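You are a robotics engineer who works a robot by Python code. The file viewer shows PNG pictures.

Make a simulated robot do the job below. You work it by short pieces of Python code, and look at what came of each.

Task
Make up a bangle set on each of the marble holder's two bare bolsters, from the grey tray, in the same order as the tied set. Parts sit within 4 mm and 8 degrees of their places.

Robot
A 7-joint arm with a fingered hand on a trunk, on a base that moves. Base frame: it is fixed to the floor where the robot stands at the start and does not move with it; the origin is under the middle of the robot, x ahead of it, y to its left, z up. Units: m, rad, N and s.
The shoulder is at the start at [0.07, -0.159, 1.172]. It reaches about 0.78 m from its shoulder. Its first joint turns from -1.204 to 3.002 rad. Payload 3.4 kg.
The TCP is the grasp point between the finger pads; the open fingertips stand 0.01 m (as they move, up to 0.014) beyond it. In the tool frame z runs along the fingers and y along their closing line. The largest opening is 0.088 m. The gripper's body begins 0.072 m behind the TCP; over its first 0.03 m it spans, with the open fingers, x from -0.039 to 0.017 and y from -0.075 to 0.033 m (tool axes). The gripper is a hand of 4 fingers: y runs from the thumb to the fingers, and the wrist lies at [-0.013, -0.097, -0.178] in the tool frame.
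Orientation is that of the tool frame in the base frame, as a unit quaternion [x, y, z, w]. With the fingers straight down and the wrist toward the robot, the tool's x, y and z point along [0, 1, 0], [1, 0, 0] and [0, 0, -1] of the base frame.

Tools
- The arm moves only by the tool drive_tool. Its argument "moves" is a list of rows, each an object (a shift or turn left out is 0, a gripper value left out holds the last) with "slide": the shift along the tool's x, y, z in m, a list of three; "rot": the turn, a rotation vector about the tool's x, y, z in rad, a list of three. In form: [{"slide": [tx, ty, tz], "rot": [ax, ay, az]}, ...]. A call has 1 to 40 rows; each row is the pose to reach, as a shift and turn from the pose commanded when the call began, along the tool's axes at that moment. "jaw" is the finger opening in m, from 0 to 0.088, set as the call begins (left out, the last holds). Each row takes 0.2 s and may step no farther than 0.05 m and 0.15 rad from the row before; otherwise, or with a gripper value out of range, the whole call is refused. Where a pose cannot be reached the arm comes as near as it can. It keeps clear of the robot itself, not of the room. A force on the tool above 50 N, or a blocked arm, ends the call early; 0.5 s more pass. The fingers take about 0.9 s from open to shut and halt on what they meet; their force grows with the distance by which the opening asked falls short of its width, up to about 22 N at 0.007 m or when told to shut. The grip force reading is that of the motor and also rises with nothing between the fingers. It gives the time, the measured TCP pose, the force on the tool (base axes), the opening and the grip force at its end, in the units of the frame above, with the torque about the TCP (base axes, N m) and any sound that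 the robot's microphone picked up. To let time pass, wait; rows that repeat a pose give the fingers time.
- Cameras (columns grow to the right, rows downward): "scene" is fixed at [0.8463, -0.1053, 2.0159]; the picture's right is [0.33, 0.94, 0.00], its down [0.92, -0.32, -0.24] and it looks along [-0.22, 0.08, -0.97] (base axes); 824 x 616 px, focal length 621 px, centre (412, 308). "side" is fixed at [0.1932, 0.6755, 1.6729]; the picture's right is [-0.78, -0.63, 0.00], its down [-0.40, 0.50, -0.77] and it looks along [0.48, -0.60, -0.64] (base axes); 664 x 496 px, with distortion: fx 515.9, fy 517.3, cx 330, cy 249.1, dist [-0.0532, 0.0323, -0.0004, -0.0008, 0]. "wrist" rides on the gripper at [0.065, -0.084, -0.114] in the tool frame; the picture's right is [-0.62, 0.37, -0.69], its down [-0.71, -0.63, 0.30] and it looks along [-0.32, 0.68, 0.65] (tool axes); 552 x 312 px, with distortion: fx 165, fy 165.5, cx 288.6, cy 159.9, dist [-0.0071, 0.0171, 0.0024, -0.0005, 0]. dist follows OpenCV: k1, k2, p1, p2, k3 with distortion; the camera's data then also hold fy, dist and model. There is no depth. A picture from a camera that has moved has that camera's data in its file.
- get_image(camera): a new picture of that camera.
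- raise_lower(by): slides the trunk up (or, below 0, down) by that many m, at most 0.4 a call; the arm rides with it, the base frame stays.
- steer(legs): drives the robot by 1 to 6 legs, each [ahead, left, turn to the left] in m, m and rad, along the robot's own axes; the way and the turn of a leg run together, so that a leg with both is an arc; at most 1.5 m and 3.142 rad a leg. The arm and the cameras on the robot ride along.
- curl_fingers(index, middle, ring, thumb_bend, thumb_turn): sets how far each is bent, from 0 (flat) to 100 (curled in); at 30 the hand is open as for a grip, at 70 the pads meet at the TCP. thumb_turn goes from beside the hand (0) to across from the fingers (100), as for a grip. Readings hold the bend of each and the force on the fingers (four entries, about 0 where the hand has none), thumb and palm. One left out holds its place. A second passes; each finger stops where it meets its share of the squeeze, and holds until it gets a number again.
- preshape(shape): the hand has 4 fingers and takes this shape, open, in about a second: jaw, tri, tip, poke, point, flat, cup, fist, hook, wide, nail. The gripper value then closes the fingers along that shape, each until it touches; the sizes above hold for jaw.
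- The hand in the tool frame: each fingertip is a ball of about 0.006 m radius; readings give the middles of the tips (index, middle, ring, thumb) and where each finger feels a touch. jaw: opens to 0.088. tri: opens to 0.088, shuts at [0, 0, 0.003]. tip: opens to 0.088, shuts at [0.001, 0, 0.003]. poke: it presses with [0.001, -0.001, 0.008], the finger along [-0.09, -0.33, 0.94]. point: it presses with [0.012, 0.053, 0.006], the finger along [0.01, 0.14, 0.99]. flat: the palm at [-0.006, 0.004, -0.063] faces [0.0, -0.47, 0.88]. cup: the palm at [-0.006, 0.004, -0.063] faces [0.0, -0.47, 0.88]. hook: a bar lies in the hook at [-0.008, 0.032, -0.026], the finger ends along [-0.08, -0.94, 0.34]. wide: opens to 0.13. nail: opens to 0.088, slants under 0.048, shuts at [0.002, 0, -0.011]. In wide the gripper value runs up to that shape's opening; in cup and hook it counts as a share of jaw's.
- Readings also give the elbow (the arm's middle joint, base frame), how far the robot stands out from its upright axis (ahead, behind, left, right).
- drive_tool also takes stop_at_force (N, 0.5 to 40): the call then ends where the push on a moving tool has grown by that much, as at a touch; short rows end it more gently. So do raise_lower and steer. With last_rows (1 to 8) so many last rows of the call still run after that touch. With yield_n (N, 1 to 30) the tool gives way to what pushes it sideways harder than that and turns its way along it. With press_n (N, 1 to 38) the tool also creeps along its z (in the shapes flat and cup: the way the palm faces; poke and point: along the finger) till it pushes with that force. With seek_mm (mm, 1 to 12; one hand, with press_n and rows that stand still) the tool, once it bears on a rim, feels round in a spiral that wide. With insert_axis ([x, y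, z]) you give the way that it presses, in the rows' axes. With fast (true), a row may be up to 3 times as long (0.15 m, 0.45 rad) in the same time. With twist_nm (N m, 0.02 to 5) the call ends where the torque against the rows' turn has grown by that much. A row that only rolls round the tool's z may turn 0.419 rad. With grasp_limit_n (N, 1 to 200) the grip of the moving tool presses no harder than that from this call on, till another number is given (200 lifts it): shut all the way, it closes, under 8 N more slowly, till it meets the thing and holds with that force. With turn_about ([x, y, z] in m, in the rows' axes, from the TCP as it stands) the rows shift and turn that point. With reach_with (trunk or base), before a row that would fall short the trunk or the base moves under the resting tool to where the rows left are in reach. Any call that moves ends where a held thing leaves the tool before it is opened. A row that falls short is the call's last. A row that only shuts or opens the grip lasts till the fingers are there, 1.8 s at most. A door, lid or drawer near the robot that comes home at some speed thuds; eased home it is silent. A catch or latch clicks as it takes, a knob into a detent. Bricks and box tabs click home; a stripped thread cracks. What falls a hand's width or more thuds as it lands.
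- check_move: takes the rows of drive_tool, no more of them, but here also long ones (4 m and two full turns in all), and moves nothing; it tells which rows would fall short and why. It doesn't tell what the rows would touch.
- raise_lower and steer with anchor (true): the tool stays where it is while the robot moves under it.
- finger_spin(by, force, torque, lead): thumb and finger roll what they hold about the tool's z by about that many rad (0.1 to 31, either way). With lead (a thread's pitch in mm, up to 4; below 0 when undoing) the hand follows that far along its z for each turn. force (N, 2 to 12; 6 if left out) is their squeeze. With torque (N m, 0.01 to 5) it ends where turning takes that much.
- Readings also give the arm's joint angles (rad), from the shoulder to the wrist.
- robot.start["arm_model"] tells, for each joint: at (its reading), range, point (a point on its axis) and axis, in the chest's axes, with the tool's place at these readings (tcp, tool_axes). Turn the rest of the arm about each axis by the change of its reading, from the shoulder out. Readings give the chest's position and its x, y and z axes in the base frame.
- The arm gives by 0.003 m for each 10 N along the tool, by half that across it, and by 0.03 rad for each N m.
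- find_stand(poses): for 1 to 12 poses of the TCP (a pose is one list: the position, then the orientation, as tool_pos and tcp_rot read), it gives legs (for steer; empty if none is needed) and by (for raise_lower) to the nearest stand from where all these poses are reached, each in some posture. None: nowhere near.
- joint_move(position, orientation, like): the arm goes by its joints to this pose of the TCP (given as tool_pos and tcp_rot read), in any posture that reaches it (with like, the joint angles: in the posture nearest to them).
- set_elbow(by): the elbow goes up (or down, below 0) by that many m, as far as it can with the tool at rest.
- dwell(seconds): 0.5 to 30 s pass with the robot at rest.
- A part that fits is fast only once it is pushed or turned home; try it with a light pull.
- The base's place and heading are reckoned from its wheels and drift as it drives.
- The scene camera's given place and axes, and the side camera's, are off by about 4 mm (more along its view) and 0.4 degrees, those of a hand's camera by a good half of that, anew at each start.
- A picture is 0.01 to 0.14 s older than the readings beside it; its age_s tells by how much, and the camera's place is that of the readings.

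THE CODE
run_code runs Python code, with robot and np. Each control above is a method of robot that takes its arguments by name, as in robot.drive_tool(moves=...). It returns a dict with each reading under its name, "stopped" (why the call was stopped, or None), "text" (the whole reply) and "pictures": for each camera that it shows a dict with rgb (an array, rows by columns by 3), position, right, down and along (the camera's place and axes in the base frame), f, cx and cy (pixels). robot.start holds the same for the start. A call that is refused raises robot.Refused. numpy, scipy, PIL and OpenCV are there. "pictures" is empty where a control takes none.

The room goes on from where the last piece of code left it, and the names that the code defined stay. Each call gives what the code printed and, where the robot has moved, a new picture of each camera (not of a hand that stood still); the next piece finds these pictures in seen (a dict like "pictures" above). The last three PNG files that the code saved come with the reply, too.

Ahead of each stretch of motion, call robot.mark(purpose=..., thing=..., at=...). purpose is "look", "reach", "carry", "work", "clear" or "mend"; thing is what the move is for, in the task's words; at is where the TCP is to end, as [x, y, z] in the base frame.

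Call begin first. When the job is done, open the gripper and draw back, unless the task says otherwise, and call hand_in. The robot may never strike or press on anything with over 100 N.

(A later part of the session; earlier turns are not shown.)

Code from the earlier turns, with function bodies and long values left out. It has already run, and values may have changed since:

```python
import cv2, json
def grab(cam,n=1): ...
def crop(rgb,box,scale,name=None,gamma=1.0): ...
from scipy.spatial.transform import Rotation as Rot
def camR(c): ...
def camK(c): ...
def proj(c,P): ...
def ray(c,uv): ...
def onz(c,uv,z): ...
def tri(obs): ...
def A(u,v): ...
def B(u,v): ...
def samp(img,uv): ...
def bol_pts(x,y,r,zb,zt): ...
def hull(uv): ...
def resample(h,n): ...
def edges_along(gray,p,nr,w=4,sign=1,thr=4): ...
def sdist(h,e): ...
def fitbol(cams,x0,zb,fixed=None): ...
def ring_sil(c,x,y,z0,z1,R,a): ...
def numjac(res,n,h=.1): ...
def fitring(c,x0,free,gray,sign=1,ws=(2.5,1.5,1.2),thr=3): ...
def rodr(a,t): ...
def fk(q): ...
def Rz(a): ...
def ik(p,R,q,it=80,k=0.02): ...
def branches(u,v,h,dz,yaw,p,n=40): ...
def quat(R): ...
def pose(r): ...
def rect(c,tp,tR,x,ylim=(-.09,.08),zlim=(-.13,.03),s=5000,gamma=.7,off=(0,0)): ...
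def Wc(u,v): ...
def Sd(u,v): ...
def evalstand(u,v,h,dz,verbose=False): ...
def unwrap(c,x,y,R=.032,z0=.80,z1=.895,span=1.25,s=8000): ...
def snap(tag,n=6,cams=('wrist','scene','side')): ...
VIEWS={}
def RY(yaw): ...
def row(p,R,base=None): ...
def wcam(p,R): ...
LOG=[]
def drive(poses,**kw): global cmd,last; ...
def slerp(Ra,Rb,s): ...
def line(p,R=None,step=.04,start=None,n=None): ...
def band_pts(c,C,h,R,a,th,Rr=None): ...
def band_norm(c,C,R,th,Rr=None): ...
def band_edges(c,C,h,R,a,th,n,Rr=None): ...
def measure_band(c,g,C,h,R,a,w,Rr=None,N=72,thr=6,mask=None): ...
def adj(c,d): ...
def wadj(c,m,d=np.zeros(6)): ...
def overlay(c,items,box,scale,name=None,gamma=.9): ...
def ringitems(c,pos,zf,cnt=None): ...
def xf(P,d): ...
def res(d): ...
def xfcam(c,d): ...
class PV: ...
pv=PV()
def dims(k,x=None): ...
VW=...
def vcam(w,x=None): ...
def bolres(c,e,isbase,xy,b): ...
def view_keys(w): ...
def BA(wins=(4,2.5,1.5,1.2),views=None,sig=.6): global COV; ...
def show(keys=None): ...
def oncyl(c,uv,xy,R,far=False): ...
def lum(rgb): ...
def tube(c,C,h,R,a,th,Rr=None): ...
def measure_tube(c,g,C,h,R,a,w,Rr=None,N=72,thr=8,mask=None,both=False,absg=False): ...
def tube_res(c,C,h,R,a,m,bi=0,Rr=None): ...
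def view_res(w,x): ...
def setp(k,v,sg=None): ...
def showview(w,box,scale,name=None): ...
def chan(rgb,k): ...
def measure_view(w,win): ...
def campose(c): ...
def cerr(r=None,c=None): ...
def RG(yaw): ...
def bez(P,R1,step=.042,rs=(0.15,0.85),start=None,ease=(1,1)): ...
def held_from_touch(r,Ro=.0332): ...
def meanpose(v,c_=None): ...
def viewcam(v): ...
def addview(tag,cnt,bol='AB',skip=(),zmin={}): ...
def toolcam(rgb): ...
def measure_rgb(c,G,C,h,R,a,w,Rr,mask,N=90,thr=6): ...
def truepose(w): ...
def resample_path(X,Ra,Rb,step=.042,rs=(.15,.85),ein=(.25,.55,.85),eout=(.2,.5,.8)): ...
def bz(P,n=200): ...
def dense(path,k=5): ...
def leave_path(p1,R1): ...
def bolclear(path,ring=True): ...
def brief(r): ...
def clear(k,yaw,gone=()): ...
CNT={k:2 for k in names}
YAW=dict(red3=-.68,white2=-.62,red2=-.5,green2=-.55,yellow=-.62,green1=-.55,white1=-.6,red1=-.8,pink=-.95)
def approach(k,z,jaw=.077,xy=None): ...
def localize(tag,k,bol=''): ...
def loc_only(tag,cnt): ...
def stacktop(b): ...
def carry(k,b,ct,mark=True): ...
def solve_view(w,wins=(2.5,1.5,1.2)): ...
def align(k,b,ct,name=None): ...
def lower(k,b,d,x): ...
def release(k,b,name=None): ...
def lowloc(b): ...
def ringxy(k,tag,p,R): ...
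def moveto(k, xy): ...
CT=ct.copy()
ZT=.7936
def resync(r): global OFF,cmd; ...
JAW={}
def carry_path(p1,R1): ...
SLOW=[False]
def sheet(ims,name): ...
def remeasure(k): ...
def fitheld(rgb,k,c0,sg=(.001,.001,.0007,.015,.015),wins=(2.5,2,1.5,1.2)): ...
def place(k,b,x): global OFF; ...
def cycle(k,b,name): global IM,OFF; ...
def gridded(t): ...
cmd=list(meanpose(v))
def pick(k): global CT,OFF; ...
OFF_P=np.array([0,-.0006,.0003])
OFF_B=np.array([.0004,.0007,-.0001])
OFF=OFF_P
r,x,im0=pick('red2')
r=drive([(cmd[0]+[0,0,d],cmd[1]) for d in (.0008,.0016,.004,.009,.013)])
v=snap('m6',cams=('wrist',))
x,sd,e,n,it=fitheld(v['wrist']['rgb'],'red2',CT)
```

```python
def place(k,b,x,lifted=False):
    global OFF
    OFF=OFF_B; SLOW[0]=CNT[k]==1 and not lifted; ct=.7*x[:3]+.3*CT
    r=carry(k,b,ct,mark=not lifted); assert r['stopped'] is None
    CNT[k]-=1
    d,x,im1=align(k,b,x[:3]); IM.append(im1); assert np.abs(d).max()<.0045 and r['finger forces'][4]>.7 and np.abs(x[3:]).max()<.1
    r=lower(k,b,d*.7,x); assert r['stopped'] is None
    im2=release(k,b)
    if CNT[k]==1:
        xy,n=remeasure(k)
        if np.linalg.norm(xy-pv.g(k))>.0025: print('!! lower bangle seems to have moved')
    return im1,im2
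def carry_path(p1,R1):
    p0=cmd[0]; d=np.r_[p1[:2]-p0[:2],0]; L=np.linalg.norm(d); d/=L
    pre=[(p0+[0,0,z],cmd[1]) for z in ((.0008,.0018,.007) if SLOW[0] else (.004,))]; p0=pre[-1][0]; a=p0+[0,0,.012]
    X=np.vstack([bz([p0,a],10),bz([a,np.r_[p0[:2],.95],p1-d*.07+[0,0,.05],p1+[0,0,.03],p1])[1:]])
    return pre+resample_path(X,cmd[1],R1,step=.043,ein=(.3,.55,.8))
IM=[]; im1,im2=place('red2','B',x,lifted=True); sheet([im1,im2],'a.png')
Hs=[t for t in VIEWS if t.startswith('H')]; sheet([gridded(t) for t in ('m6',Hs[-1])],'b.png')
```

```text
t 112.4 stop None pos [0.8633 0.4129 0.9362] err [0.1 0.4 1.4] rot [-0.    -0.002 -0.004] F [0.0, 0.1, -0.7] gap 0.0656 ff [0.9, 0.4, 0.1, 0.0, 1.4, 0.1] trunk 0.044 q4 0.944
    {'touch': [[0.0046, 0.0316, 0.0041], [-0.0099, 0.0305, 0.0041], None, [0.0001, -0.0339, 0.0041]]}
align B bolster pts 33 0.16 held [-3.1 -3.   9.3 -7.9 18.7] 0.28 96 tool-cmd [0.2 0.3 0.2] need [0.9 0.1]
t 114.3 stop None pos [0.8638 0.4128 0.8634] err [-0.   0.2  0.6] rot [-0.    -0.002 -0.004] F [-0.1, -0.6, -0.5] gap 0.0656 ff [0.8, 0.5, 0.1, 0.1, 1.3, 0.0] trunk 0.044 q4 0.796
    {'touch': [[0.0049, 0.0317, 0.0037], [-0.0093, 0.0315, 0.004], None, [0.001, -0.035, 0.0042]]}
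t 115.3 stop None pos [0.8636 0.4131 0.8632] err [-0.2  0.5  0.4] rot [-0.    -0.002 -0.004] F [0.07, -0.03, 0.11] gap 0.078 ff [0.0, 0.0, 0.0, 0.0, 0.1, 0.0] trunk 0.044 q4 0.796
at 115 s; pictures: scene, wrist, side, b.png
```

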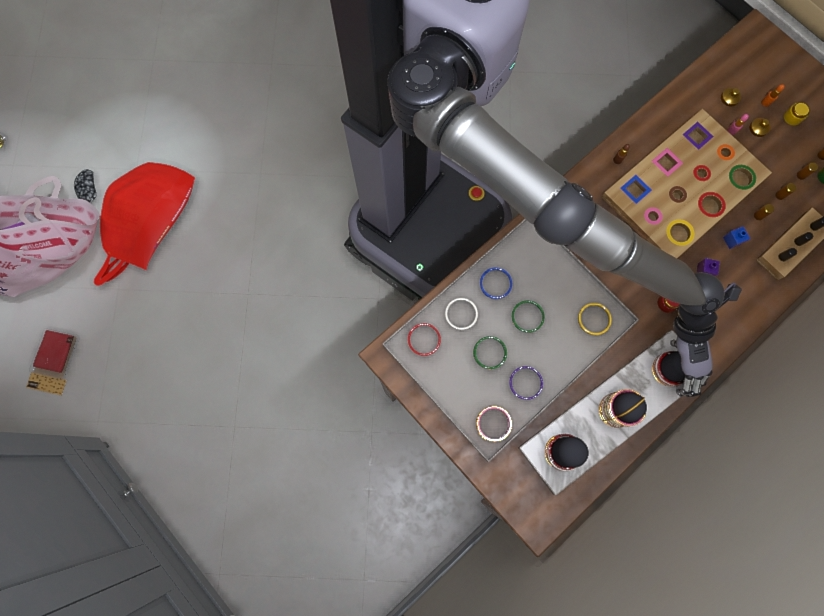

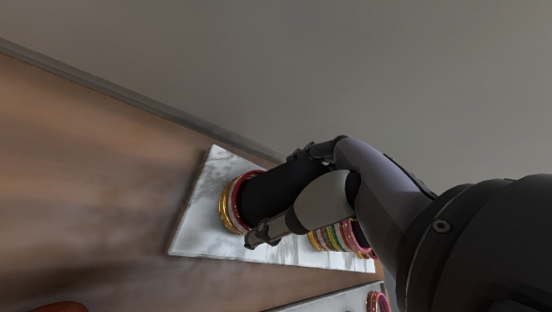

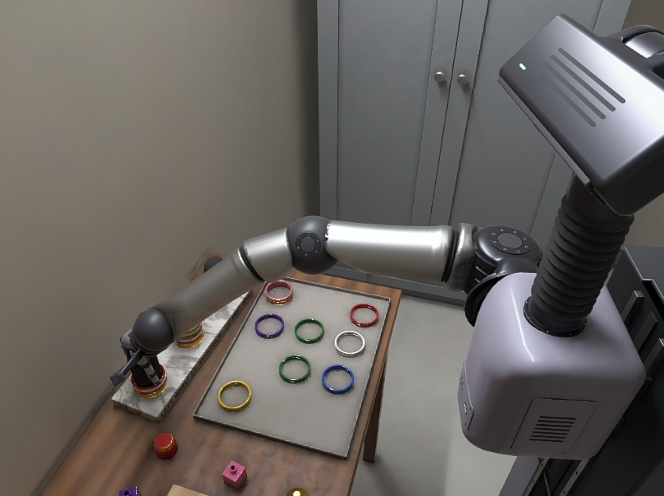

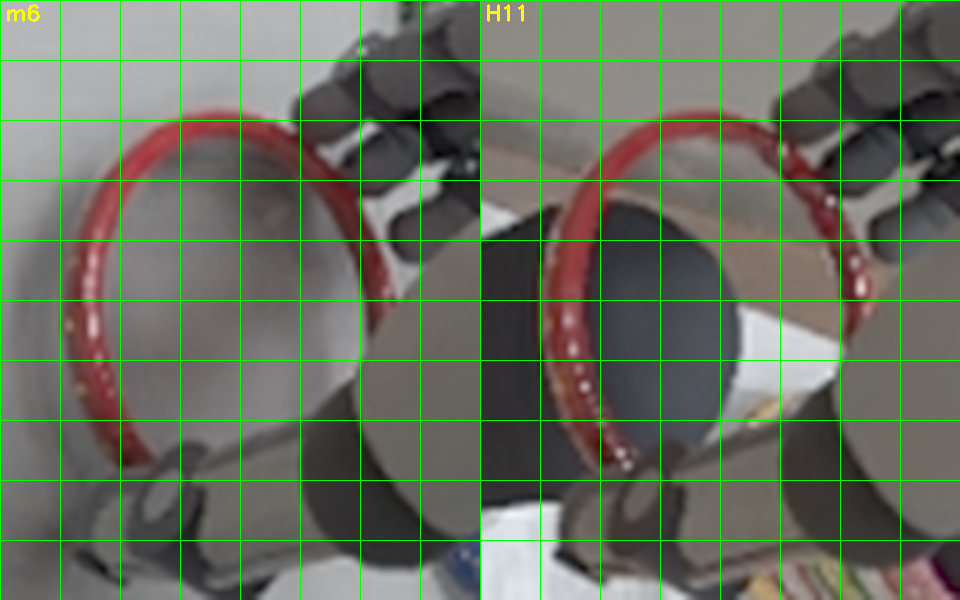

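```python
def cycle(k,b,name):
    global OFF,IM
    print('==',k,CNT[k],'->',b)
    OFF=OFF_P; n_=CNT[k]; r,x,im0=pick(k); IM=[im0]
    ff=r['finger forces']; assert ff[4]>1.2 and ff[0]+ff[1]>.9
    if n_==1 and dims(k)[0]<.008: assert r.get('mean force',r['contact_force'])[2]>2.0,'tips not on the tray'
    im1,im2=place(k,b,x)
    sheet([cv2.resize(i,None,fx=.6,fy=.6,interpolation=cv2.INTER_AREA) for i in (im0,im1,im2)],name)
cycle('green2','A','a.png'); cycle('green2','B','b.png')
```

```text
== green2 2 -> A
t 119.0 stop None pos [0.668  0.1978 0.7984] err [-0.7 -0.2  1.1] rot [-0.001  0.003  0.002] F [-0.4, 0.7, -0.5] gap 0.0775 ff [0.0, 0.1, 0.0, 0.0, 0.1, 0.0] trunk 0.044 q4 2.157
loc Pgreen22_47 n 209 res 0.13 tool [0.6688 0.1976 0.7987] tool-cmd [ 0.1 -0.4  1.4] ring in tool [-3.2 -1.4  8.9] sd [0.2 0.2 0.1]
ring green2 [0.6671 0.1943] shift [ 0.1 -0.3] 33 0.12
   correction [ 0.  -0.5 -1.1] tilt [-2.   2.9  0. ]
t 120.8 stop None pos [0.6683 0.1976 0.7973] err [-0.4  0.   1.1] rot [-0.004  0.003  0.002] F [0.08, -0.06, 0.4] gap 0.0625 ff [1.8, 0.9, 0.4, 0.0, 3.0, 0.1] trunk 0.044 q4 2.15
    {'touch': [[0.0049, 0.0333, 0.0034], [-0.0085, 0.0334, 0.0029], [-0.0211, 0.028, 0.0008], [0.0001, -0.0334, 0.0026]]}
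   held [-3.1 -0.7  7.3 -0.9 -2.4] 0.5 96 tips [[0.0049, 0.0372, 0.0029], [-0.0088, 0.0376, 0.003], [-0.0227, 0.0318, 0.0002], [0.0, -0.0371, 0.0026]] 2.9
t 123.9 stop None pos [0.9391 0.1543 0.9331] err [1.5 0.4 0. ] rot [-0.    -0.004  0.002] F [0.2, -0.2, 0.8] gap 0.0624 ff [1.6, 1.0, 0.2, 0.0, 2.7, 0.1] trunk 0.044 q4 1.225
    {'touch': [[0.0051, 0.0333, 0.0035], [-0.0091, 0.0325, 0.0034], None, [0.0008, -0.0326, 0.0029]]}
align A bolster pts 30 0.18 held [-3.  -1.1  7.4 -5.2 25.9] 0.25 98 tool-cmd [ 1.3  1.2 -0.2] need [-0.8 -0.6]
t 126.0 stop None pos [0.9367 0.1543 0.8639] err [-0.4  0.8  1.1] rot [-0.    -0.004  0.002] F [-1.1, 0.3, 0.8] gap 0.0624 ff [1.6, 0.9, 0.2, 0.1, 2.6, 0.0] trunk 0.044 q4 1.134
    {'touch': [[0.0055, 0.0331, 0.003], [-0.0089, 0.0331, 0.0029], None, [-0.0006, -0.0331, 0.0028]]}
t 127.2 stop None pos [0.937  0.1545 0.8637] err [-0.1  1.   0.9] rot [-0.    -0.004  0.002] F [0.06, 0.09, 0.03] gap 0.0758 ff [0.0, 0.1, 0.0, 0.1, 0.0, 0.0] trunk 0.044 q4 1.131
   remeasure scene green2 shift [-0.1  0.9] 43 0.19
   remeasure side green2 shift [-0.2  1.2] 80 0.35
== green2 1 -> B
t 130.8 stop None pos [0.6696 0.1985 0.7945] err [0.9 0.5 0.1] rot [0.006 0.001 0.001] F [-0.4, -0.2, -0.1] gap 0.0735 ff [0.1, 0.0, 0.0, 0.0, 0.0, 0.0] trunk 0.044 q4 2.145
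loc Pgreen21_51 n 201 res 0.13 tool [0.6696 0.198  0.7947] tool-cmd [1.  0.  0.3] ring in tool [-3.8 -2.2 10.8] sd [0.2 0.2 0.1]
ring green2 [0.668  0.1951] shift [1.  0.4] 38 0.14
   correction [-0.  -0.2 -2. ] tilt [-0.6 -3.4  0. ]
t 131.8 stop None pos [0.6688 0.1979 0.7933] err [0.2 0.1 0.9] rot [ 0.007 -0.     0.001] F [-0.08, 0.29, 2.33] gap 0.0612 ff [1.4, 1.5, 0.0, 0.1, 2.6, 0.1] trunk 0.044 q4 2.142
    {'touch': [[0.0054, 0.0316, 0.0047], [-0.0091, 0.0393, 0.0104], None, [0.0014, -0.0387, 0.0061]]}
   held [-2.8 -1.7  9.   1.5  6.7] 0.13 97 tips [[0.0053, 0.0366, 0.0037], [-0.0096, 0.0396, 0.0031], [-0.0231, 0.032, -0.0007], [-0.0005, -0.0389, 0.0019]] 2.3
t 133.5 stop stopped in row 7: the held thing left the tool; the commanded pose is now the measured one pos [0.6713 0.2001 0.8211] err [-191.2 -212.  -113.5] rot [ 0.006  0.001 -0.049] F [-0.3, 1.1, 0.2] gap 0.0566 ff [0.0, 0.0, 0.1, 0.2, 0.0, 0.0] trunk 0.045 q4 2.206
    {'stopped in row 7': 'the held thing left the tool; the commanded pose is now the measured one'}
Traceback (most recent call last):
  File "code62", line 10, in <module>
    cycle('green2','A','a.png'); cycle('green2','B','b.png')
                                 ~~~~~^^^^^^^^^^^^^^^^^^^^^^
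  File "code62", line 8, in cycle
    im1,im2=place(k,b,x)
            ~~~~~^^^^^^^
  File "code61", line 5, in place
    r=carry(k,b,ct,mark=not lifted); assert r['stopped'] is None
                                            ^^^^^^^^^^^^^^^^^^^^
AssertionError
at 133 s; pictures: scene, wrist, side, a.png
```

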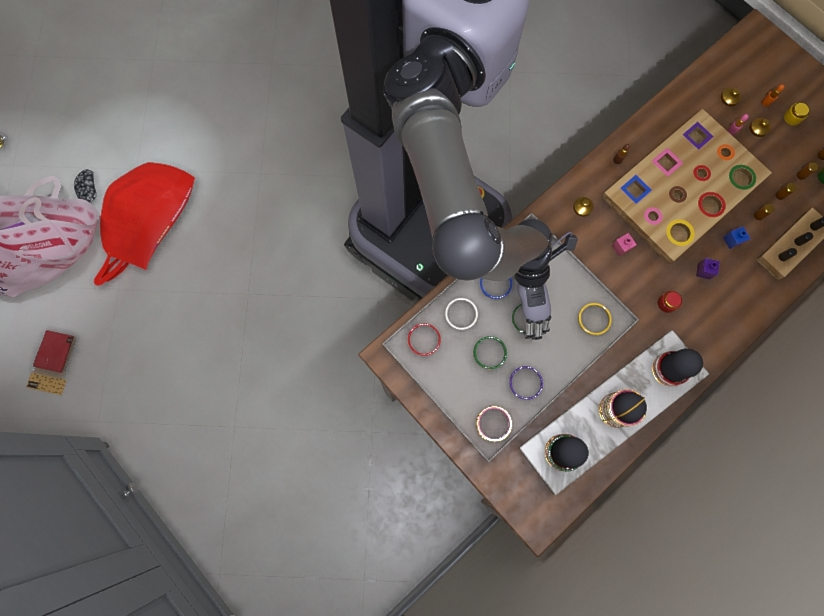

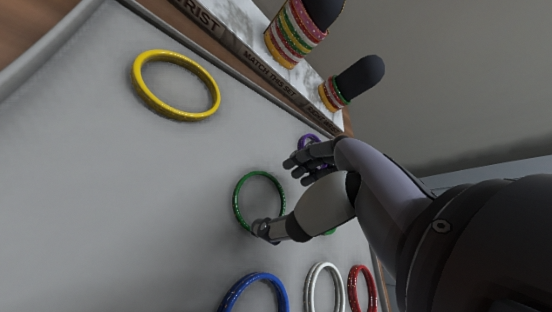

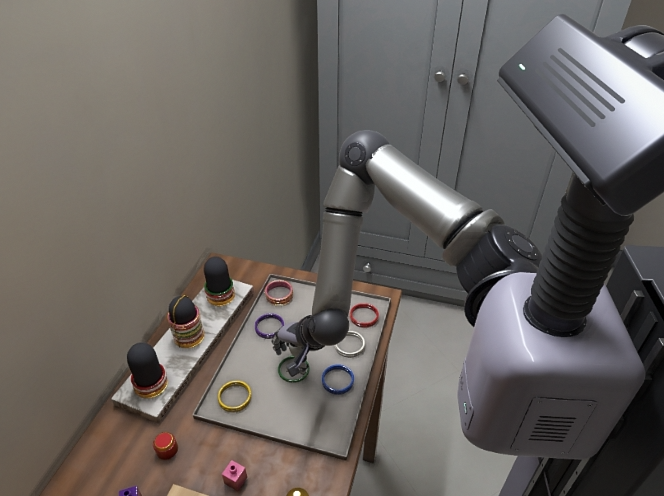

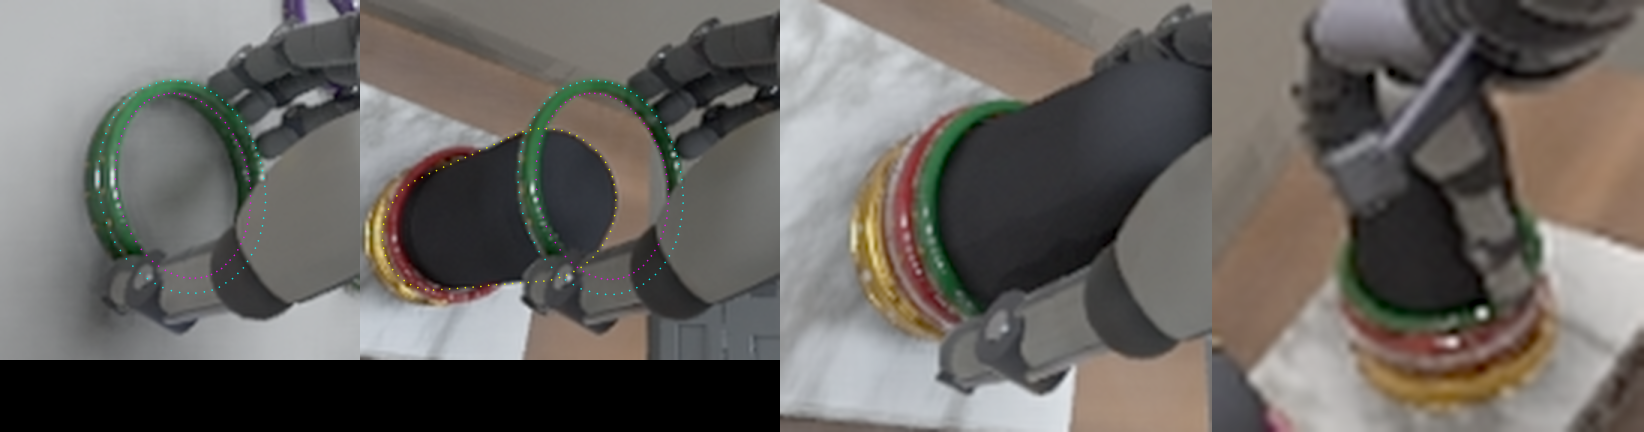

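```python
k='green2'; v=snap('m7'); cmd=list(meanpose(v)); OFF=np.zeros(3)
p,R,C=localize('m7',k); VW.pop(); cmd=[p,R]
xy=ringxy(k,'m7',p,R); moveto(k,xy); xy=ringxy(k,'m7',p,R); moveto(k,xy)
OFF=np.array([0,0,.0005]); CT=np.array([-.003,-.002,.0095])
R=RG(YAW[k]); p=np.r_[xy,0]-R@CT; p[2]=ZT+.0009-OFF[2]
robot.mark(purpose='mend',thing='lower green bangle',at=[float(p[0]),float(p[1]),0.793])
a=np.r_[p[:2],.806]
r=drive([((a+cmd[0])/2+[0,0,.003],slerp(cmd[1],R,.5)),(a,R),(p+[0,0,.004],R),(p+[0,0,.001],R),(p,R)],jaw=.075)
pp,RR,C=localize('m8',k); VW.pop(); ringxy(k,'m8',pp,RR); print(Rot.from_matrix(RY(YAW[k]).T@RR).as_rotvec(degrees=True))
r=drive([tuple(cmd)],jaw=.058,grasp_limit_n=2); print(r['fingertips'],r['finger_force'])
v=snap('m9',cams=('wrist',)); x=fitheld(v['wrist']['rgb'],k,CT)[0]; print(x*1000)
```

```text
loc m7 n 245 res 0.13 tool [0.6712 0.1992 0.8212] tool-cmd [ 0.6 -0.7  0.1] ring in tool [-5.4 -3.8 37.3] sd [0.2 0.2 0.1]
ring green2 [0.6689 0.1966] shift [1.9 2. ] 51 0.56
ring green2 [0.6689 0.1968] shift [-0.   0.2] 54 0.45
t 134.8 stop None pos [0.6684 0.1999 0.7932] err [-2.8  0.4 -0.8] rot [0.006 0.001 0.001] F [-0.5, -0.7, 0.5] gap 0.0728 ff [0.0, 0.6, 0.0, 0.1, 0.1, 0.1] trunk 0.045 q4 2.138
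    {'touch': [None, [-0.0078, 0.045, 0.0094], None, None]}
loc m8 n 205 res 0.13 tool [0.6703 0.1993 0.7935] tool-cmd [-1.  -0.2 -0.5] ring in tool [-2.7 -1.1  9.7] sd [0.2 0.2 0.1]
ring green2 [0.6685 0.1961] shift [-0.4 -0.7] 33 0.49
[-0.5048  0.3766  0.0776]
t 135.6 stop None pos [0.6685 0.2001 0.7932] err [-2.7  0.6 -0.8] rot [0.006 0.001 0.001] F [0.29, -0.38, 0.76] gap 0.0611 ff [1.5, 0.7, 0.3, 0.0, 2.0, 0.0] trunk 0.045 q4 2.138
    {'touch': [[0.0059, 0.0327, 0.0036], [-0.0093, 0.0366, 0.008], None, [0.0002, -0.033, 0.0034]]}
[[0.0045, 0.0365, 0.0024], [-0.0089, 0.0395, 0.0031], [-0.0226, 0.033, -0.0004], [0.0, -0.0386, 0.0025]] 2.0
[-4.8902 -1.2408  8.9064  1.4563  7.9533]
at 136 s; pictures: scene, wrist, side
```

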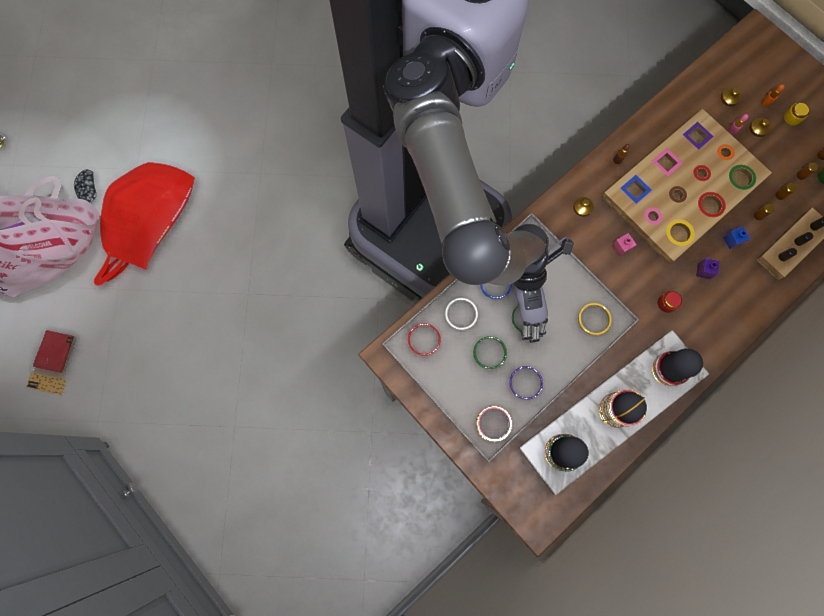

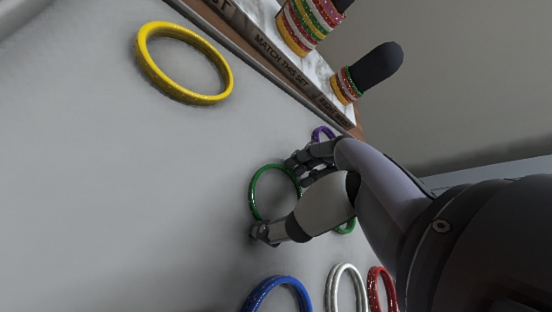

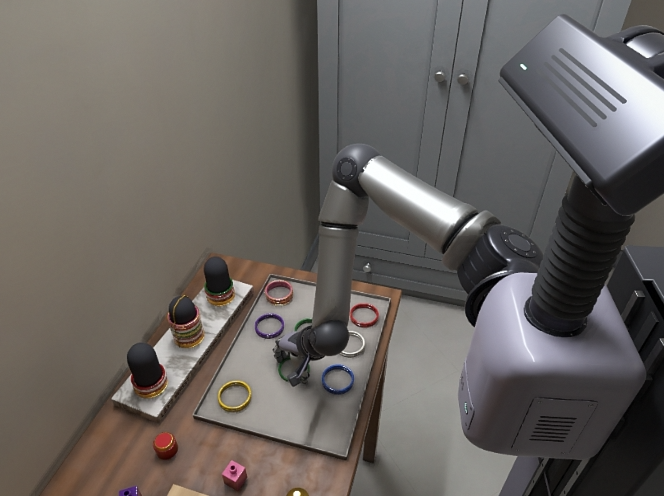

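```python
r=drive([(cmd[0]+[0,0,d],cmd[1]) for d in (.0005,.001,.001)]); print(r['fingertips'],r['finger_force'])
if r['stopped'] is None:
    v=snap('m10',cams=('wrist',)); x=fitheld(v['wrist']['rgb'],k,x[:3])[0]; print(x*1000)
    Rn=cmd[1]@Rot.from_rotvec(np.radians([-.25,-.2,0])).as_matrix()
    r=drive([(cmd[0]-[0,0,d],Rn) for d in (.0012,.0022)]); print(r['fingertips'],r['finger_force'])
    v=snap('m11',cams=('wrist',)); x=fitheld(v['wrist']['rgb'],k,x[:3])[0]; print(x*1000)
    sheet([gridded(t) for t in ('m9','m10','m11')],'a.png')
```

```text
t 136.3 stop None pos [0.6684 0.1999 0.7934] err [-2.8  0.4 -1.6] rot [0.006 0.001 0.001] F [0.2, 0.5, -0.9] gap 0.0599 ff [1.7, 0.6, 0.2, 0.0, 2.5, 0.0] trunk 0.045 q4 2.14
    {'touch': [[0.0048, 0.032, 0.0036], [-0.0094, 0.0324, 0.0046], None, [0.0003, -0.0334, 0.0035]]}
[[0.0045, 0.0365, 0.0024], [-0.0087, 0.0374, 0.0029], [-0.0237, 0.0324, -0.0001], [0.0, -0.0386, 0.0025]] 1.8
[-4.807  -1.5872  9.0663  1.6091 15.2625]
t 137.0 stop None pos [0.6683 0.1998 0.7931] err [-2.9  0.3  0.3] rot [ 0.008 -0.002  0.001] F [0.2, 0.0, 2.3] gap 0.0599 ff [1.6, 0.6, 0.1, 0.0, 4.9, 0.0] trunk 0.045 q4 2.14
    {'touch': [[0.0043, 0.0322, 0.0039], [-0.0095, 0.033, 0.0045], None, [0.0025, -0.0392, 0.0056]]}
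[[0.0045, 0.0365, 0.0024], [-0.0087, 0.0374, 0.0029], [-0.0237, 0.0324, -0.0001], [-0.0006, -0.0388, 0.0019]] 2.1
[-4.8954 -1.6784  8.9849  2.3425 10.0857]
at 137 s; pictures: scene, wrist, side, a.png
```

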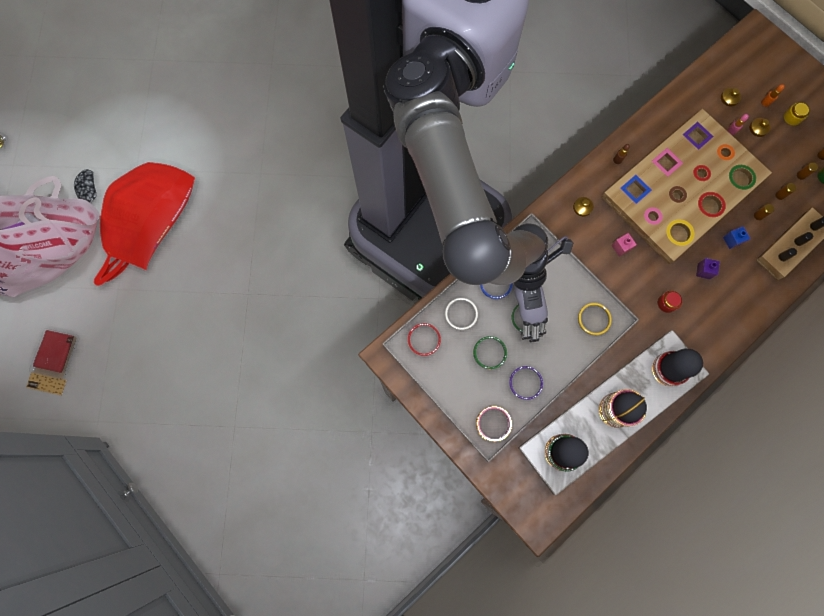

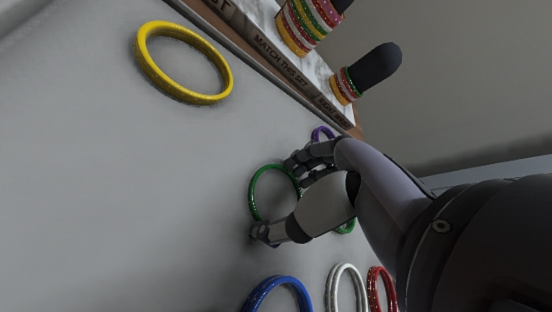

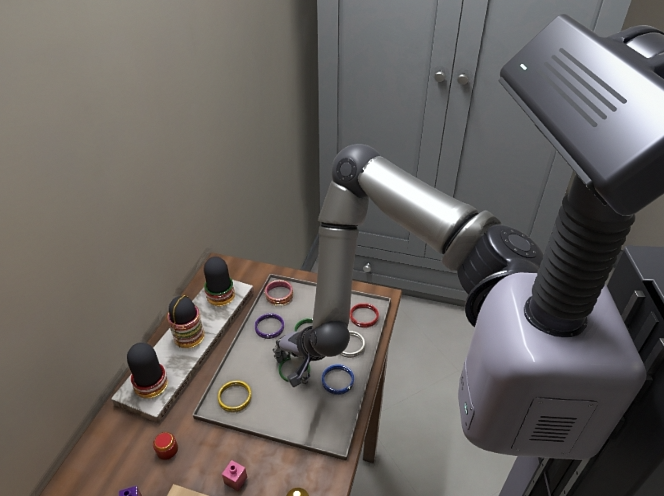

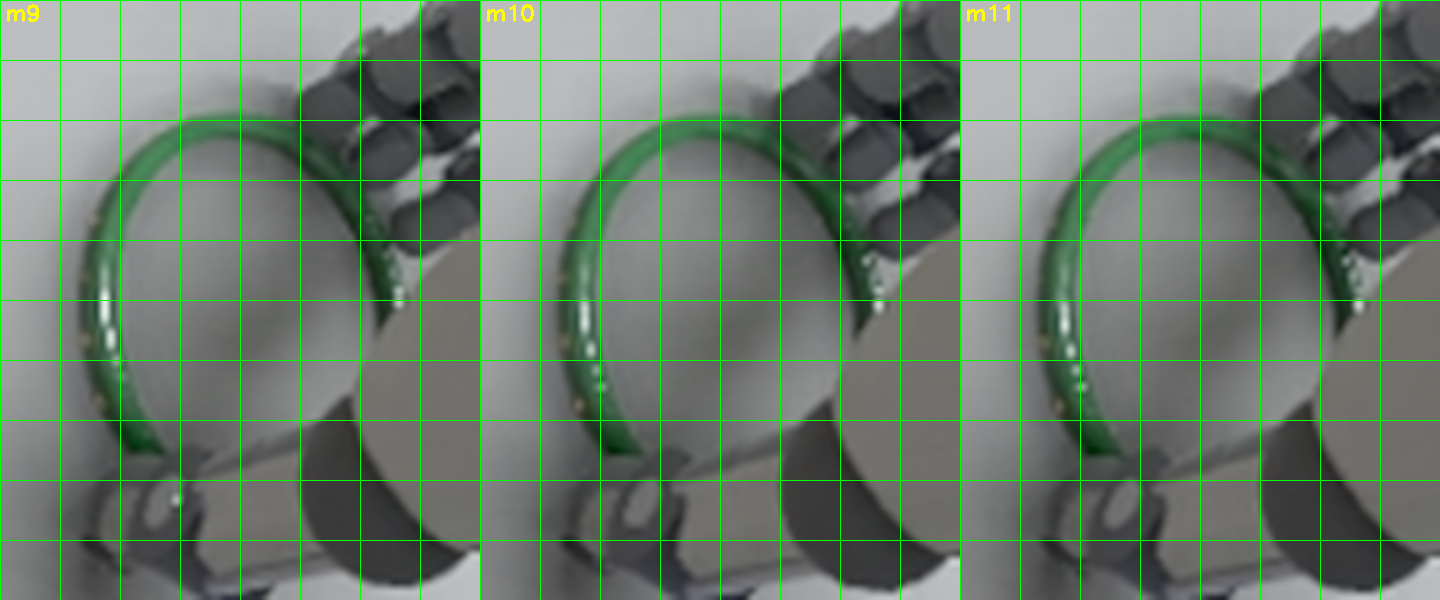

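```python
r=drive([tuple(cmd)]*3,jaw=.058,grasp_limit_n=1.3); print(r['fingertips'],r['finger_force'],r['bend'])
v=snap('m12',cams=('wrist',)); x=fitheld(v['wrist']['rgb'],k,x[:3])[0]; print(x*1000)
for t in LOG[-40:]:
    L={l.split(':')[0]:l.split(':',1)[1] for l in t.split('\n') if ':' in l}
    if 'touch' in L: print(L['time_s'],L['finger_gap'],L['finger_force'],L['bend'],L['finger forces'])
```

```text
t 137.8 stop None pos [0.6686 0.1998 0.7933] err [-2.6  0.3  0.5] rot [ 0.007 -0.001  0.001] F [0.47, -0.36, 3.37] gap 0.0625 ff [1.4, 0.6, 0.2, 0.0, 6.0, 0.1] trunk 0.045 q4 2.138
    {'touch': [[0.0049, 0.0317, 0.0044], [-0.0103, 0.0335, 0.0042], None, [0.0016, -0.04, 0.0068]]}
[[0.0045, 0.0365, 0.0024], [-0.0087, 0.0374, 0.0029], [-0.0237, 0.0324, -0.0001], [0.0006, -0.0394, 0.0037]] 1.1 [42.0, 41.0, 47.0, 41.0, 99.0]
[-4.7939 -1.9123  8.941  -2.7364  8.2238]
 58.3  0.0755  0.1  [35.0, 36.0, 36.0, 35.0, 98.0]  [0.0, 0.0, 0.0, 0.0, 0.3, 0.1]
 59.6  0.0633  2.6  [42.0, 42.0, 48.0, 41.0, 99.0]  [1.1, 2.1, 0.1, 0.0, 3.2, 0.0]
 61.3  0.0634  2.7  [42.0, 42.0, 48.0, 41.0, 99.0]  [1.0, 1.2, 0.2, 0.1, 2.4, 0.0]
 64.3  0.0635  3.5  [42.0, 43.0, 48.0, 41.0, 99.0]  [1.2, 1.1, 0.1, 0.0, 2.1, 0.0]
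 66.5  0.0635  3.0  [42.0, 43.0, 48.0, 41.0, 99.0]  [1.0, 1.1, 0.0, 0.0, 2.0, 0.1]
 72.1  0.0616  2.9  [42.0, 41.0, 46.0, 43.0, 99.0]  [1.3, 1.3, 0.0, 0.0, 2.6, 0.0]
 74.9  0.0644  3.2  [42.0, 41.0, 46.0, 40.0, 99.0]  [1.2, 1.4, 0.1, 0.1, 2.9, 0.1]
 76.9  0.0622  3.2  [42.0, 41.0, 46.0, 42.0, 98.0]  [1.5, 1.6, 0.1, 0.0, 3.1, 0.1]
 82.8  0.0632  3.3  [43.0, 41.0, 48.0, 40.0, 99.0]  [2.1, 0.7, 0.0, 0.0, 4.9, 0.1]
 86.2  0.0634  3.2  [43.0, 41.0, 48.0, 40.0, 99.0]  [1.7, 0.7, 0.1, 0.1, 2.8, 0.0]
 88.2  0.057  3.4  [46.0, 43.0, 48.0, 44.0, 99.0]  [0.0, 0.0, 0.1, 0.0, 0.3, 0.0]
 94.6  0.0624  2.8  [42.0, 42.0, 47.0, 41.0, 99.0]  [1.8, 0.6, 0.0, 0.0, 2.6, 0.0]
 98.4  0.0645  2.9  [42.0, 42.0, 47.0, 40.0, 99.0]  [1.9, 0.4, 0.0, 0.0, 2.4, 0.1]
 100.2  0.0648  3.1  [42.0, 42.0, 47.0, 39.0, 99.0]  [1.8, 0.5, 0.0, 0.0, 2.4, 0.1]
 106.9  0.0655  1.3  [42.0, 42.0, 48.0, 39.0, 99.0]  [0.8, 1.3, 0.0, 0.1, 5.0, 0.1]
 108.3  0.0657  2.1  [42.0, 43.0, 48.0, 38.0, 99.0]  [0.8, 0.5, 0.0, 0.0, 1.6, 0.1]
 112.4  0.0656  2.1  [42.0, 43.0, 48.0, 38.0, 99.0]  [0.9, 0.4, 0.1, 0.0, 1.4, 0.1]
 114.3  0.0656  1.8  [42.0, 43.0, 48.0, 38.0, 99.0]  [0.8, 0.5, 0.1, 0.1, 1.3, 0.0]
 120.8  0.0625  2.9  [41.0, 41.0, 46.0, 42.0, 99.0]  [1.8, 0.9, 0.4, 0.0, 3.0, 0.1]
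 123.9  0.0624  3.4  [41.0, 41.0, 46.0, 42.0, 99.0]  [1.6, 1.0, 0.2, 0.0, 2.7, 0.1]
 126.0  0.0624  3.4  [41.0, 41.0, 46.0, 42.0, 99.0]  [1.6, 0.9, 0.2, 0.1, 2.6, 0.0]
 131.8  0.0612  2.3  [42.0, 41.0, 47.0, 43.0, 99.0]  [1.4, 1.5, 0.0, 0.1, 2.6, 0.1]
 134.8  0.0728  0.1  [37.0, 36.0, 36.0, 37.0, 98.0]  [0.0, 0.6, 0.0, 0.1, 0.1, 0.1]
 135.6  0.0611  2.0  [42.0, 40.0, 46.0, 43.0, 99.0]  [1.5, 0.7, 0.3, 0.0, 2.0, 0.0]
 136.3  0.0599  1.8  [42.0, 41.0, 47.0, 43.0, 99.0]  [1.7, 0.6, 0.2, 0.0, 2.5, 0.0]
 137.0  0.0599  2.1  [42.0, 41.0, 47.0, 44.0, 99.0]  [1.6, 0.6, 0.1, 0.0, 4.9, 0.0]
 137.8  0.0625  1.1  [42.0, 41.0, 47.0, 41.0, 99.0]  [1.4, 0.6, 0.2, 0.0, 6.0, 0.1]
at 138 s; pictures: scene, wrist, side
```

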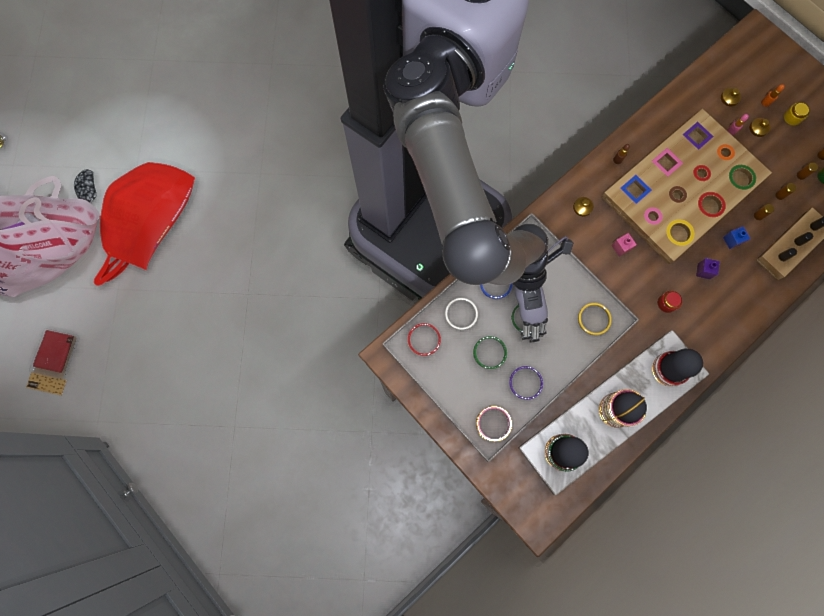

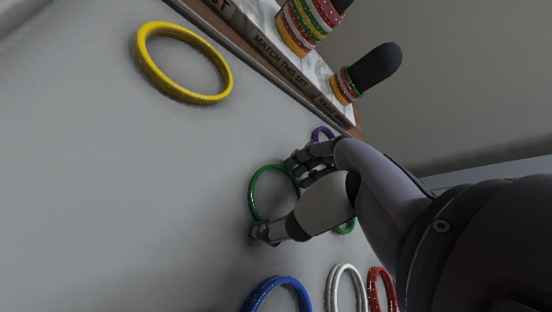

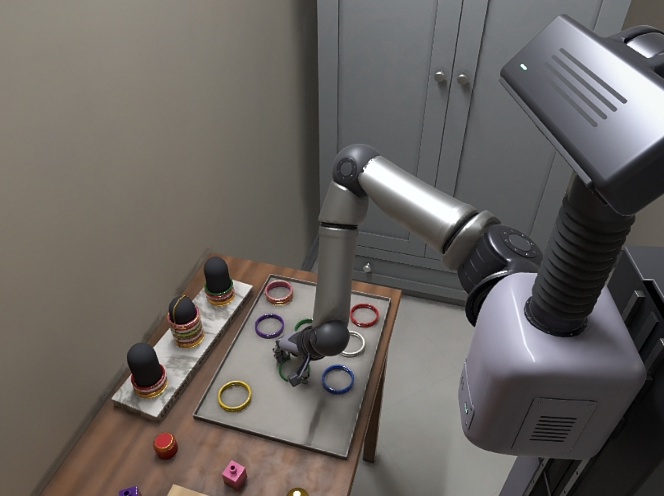

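```python
robot.mark(purpose='carry',thing='green bangle to the left-wrist bolster',at=[float(a) for a in np.r_[pv.g('B')+[.002,.004],.8625]])
Rn=cmd[1]@Rot.from_rotvec(np.radians([.4,0,0])).as_matrix()
r=drive([(cmd[0]+[0,0,d],Rn) for d in (-.0003,-.0003,.0006,.0016,.004,.009,.013)]); print(r['fingertips'],r['finger_force'],r['bend'])
v=snap('m13',cams=('wrist',)); x=fitheld(v['wrist']['rgb'],k,x[:3])[0]; print(x*1000)
sheet([gridded(t) for t in ('m12','m13')],'a.png')
```

```text
t 139.7 stop None pos [0.6696 0.1981 0.8046] err [-1.6 -1.4 -1.2] rot [ 0.005 -0.    -0.002] F [-0.3, 0.8, -0.3] gap 0.0629 ff [1.1, 0.5, 0.1, 0.0, 1.8, 0.0] trunk 0.045 q4 2.166
    {'touch': [[0.0053, 0.0317, 0.0032], [-0.0104, 0.0319, 0.0044], None, [0.0003, -0.0342, 0.0042]]}
[[0.0045, 0.0365, 0.0024], [-0.0087, 0.0374, 0.0029], [-0.0237, 0.0324, -0.0001], [0.0006, -0.0394, 0.0037]] 1.8 [42.0, 41.0, 47.0, 41.0, 99.0]
[-4.7715 -1.8919  8.9923 -1.7825 27.9007]
at 140 s; pictures: scene, wrist, side, a.png
```

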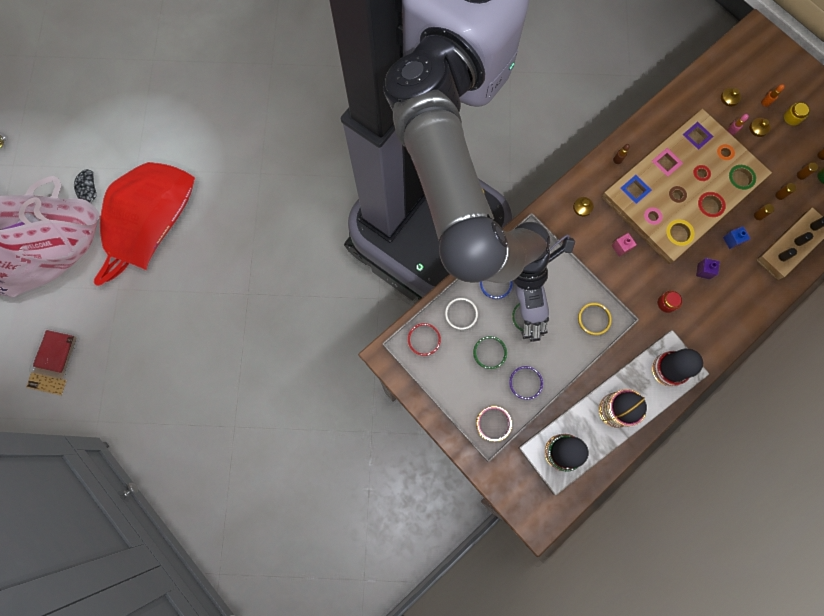

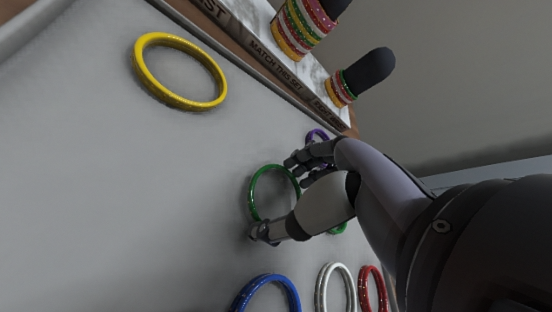

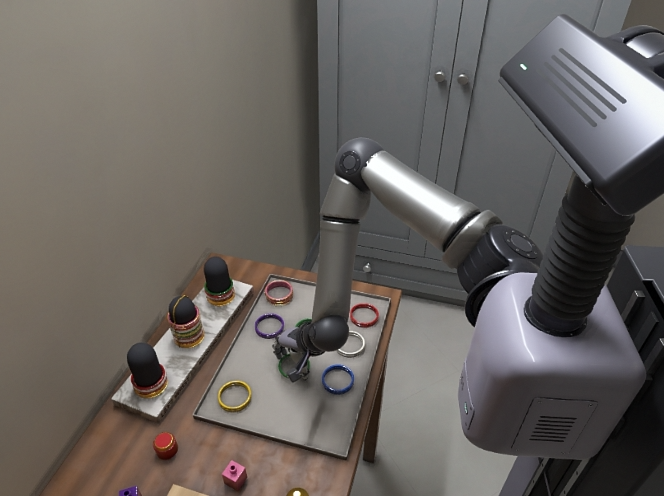

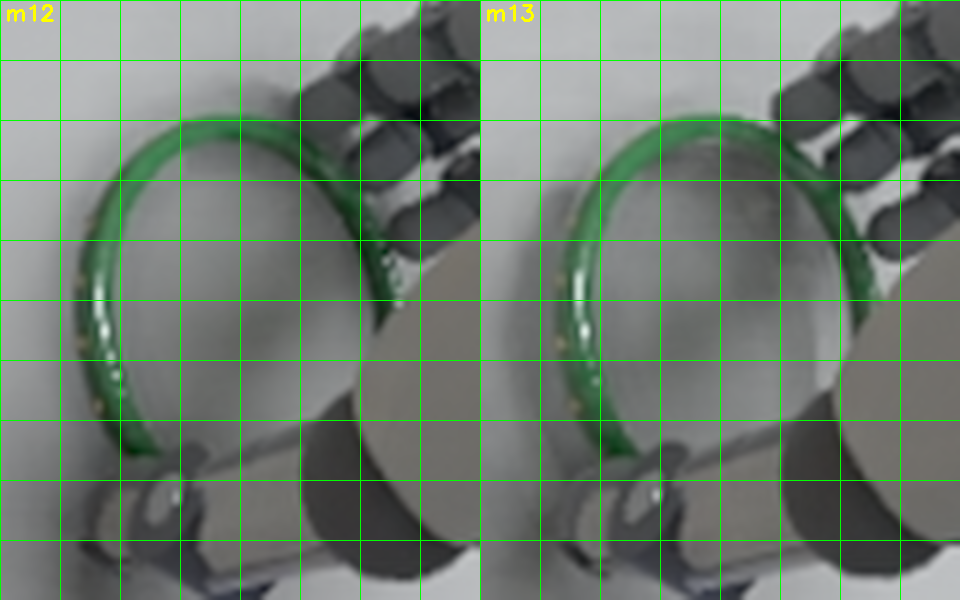

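```python
OFF_P=np.array([-.0009,-.0005,-.0005]); OFF_B=np.array([-.0008,.0005,-.0010]); CT=x[:3].copy()
IM=[]; im1,im2=place('green2','B',x,lifted=True); sheet([cv2.resize(i,None,fx=.7,fy=.7,interpolation=cv2.INTER_AREA) for i in (im1,im2)],'a.png')
Hs=[t for t in VIEWS if t.startswith('H')]; sheet([gridded(t) for t in ('m13',Hs[-1])],'b.png')
```

```text
t 142.9 stop None pos [0.8627 0.4163 0.9351] err [-1.6  2.1 -0.4] rot [ 0.001 -0.    -0.001] F [-0.8, -0.2, 0.6] gap 0.0628 ff [1.0, 0.6, 0.0, 0.1, 1.6, 0.0] trunk 0.045 q4 0.937
    {'touch': [[0.0053, 0.0325, 0.0043], [-0.01, 0.0332, 0.0043], None, [0.0006, -0.0328, 0.0047]]}
align B bolster pts 29 0.22 held [ -4.6  -2.4   8.9 -15.7  23.3] 0.32 96 tool-cmd [-1.5  1.  -0.9] need [ 1.2 -0.7]
t 145.6 stop None pos [0.863  0.4139 0.8625] err [-2.1  0.2 -1.2] rot [-0.    -0.002 -0.001] F [0.8, -0.1, -0.4] gap 0.0627 ff [1.1, 0.5, 0.0, 0.0, 1.6, 0.1] trunk 0.045 q4 0.808
    {'touch': [[0.0052, 0.0315, 0.0041], [-0.0103, 0.0334, 0.0037], None, [0.0006, -0.0332, 0.0039]]}
t 147.0 stop None pos [0.8631 0.4137 0.8627] err [-2. -0. -1.] rot [-0.    -0.002 -0.001] F [0.13, -0.16, -0.03] gap 0.0759 ff [0.0, 0.0, 0.0, 0.0, 0.0, 0.0] trunk 0.045 q4 0.808
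at 147 s; pictures: scene, wrist, side, a.png, b.png
```

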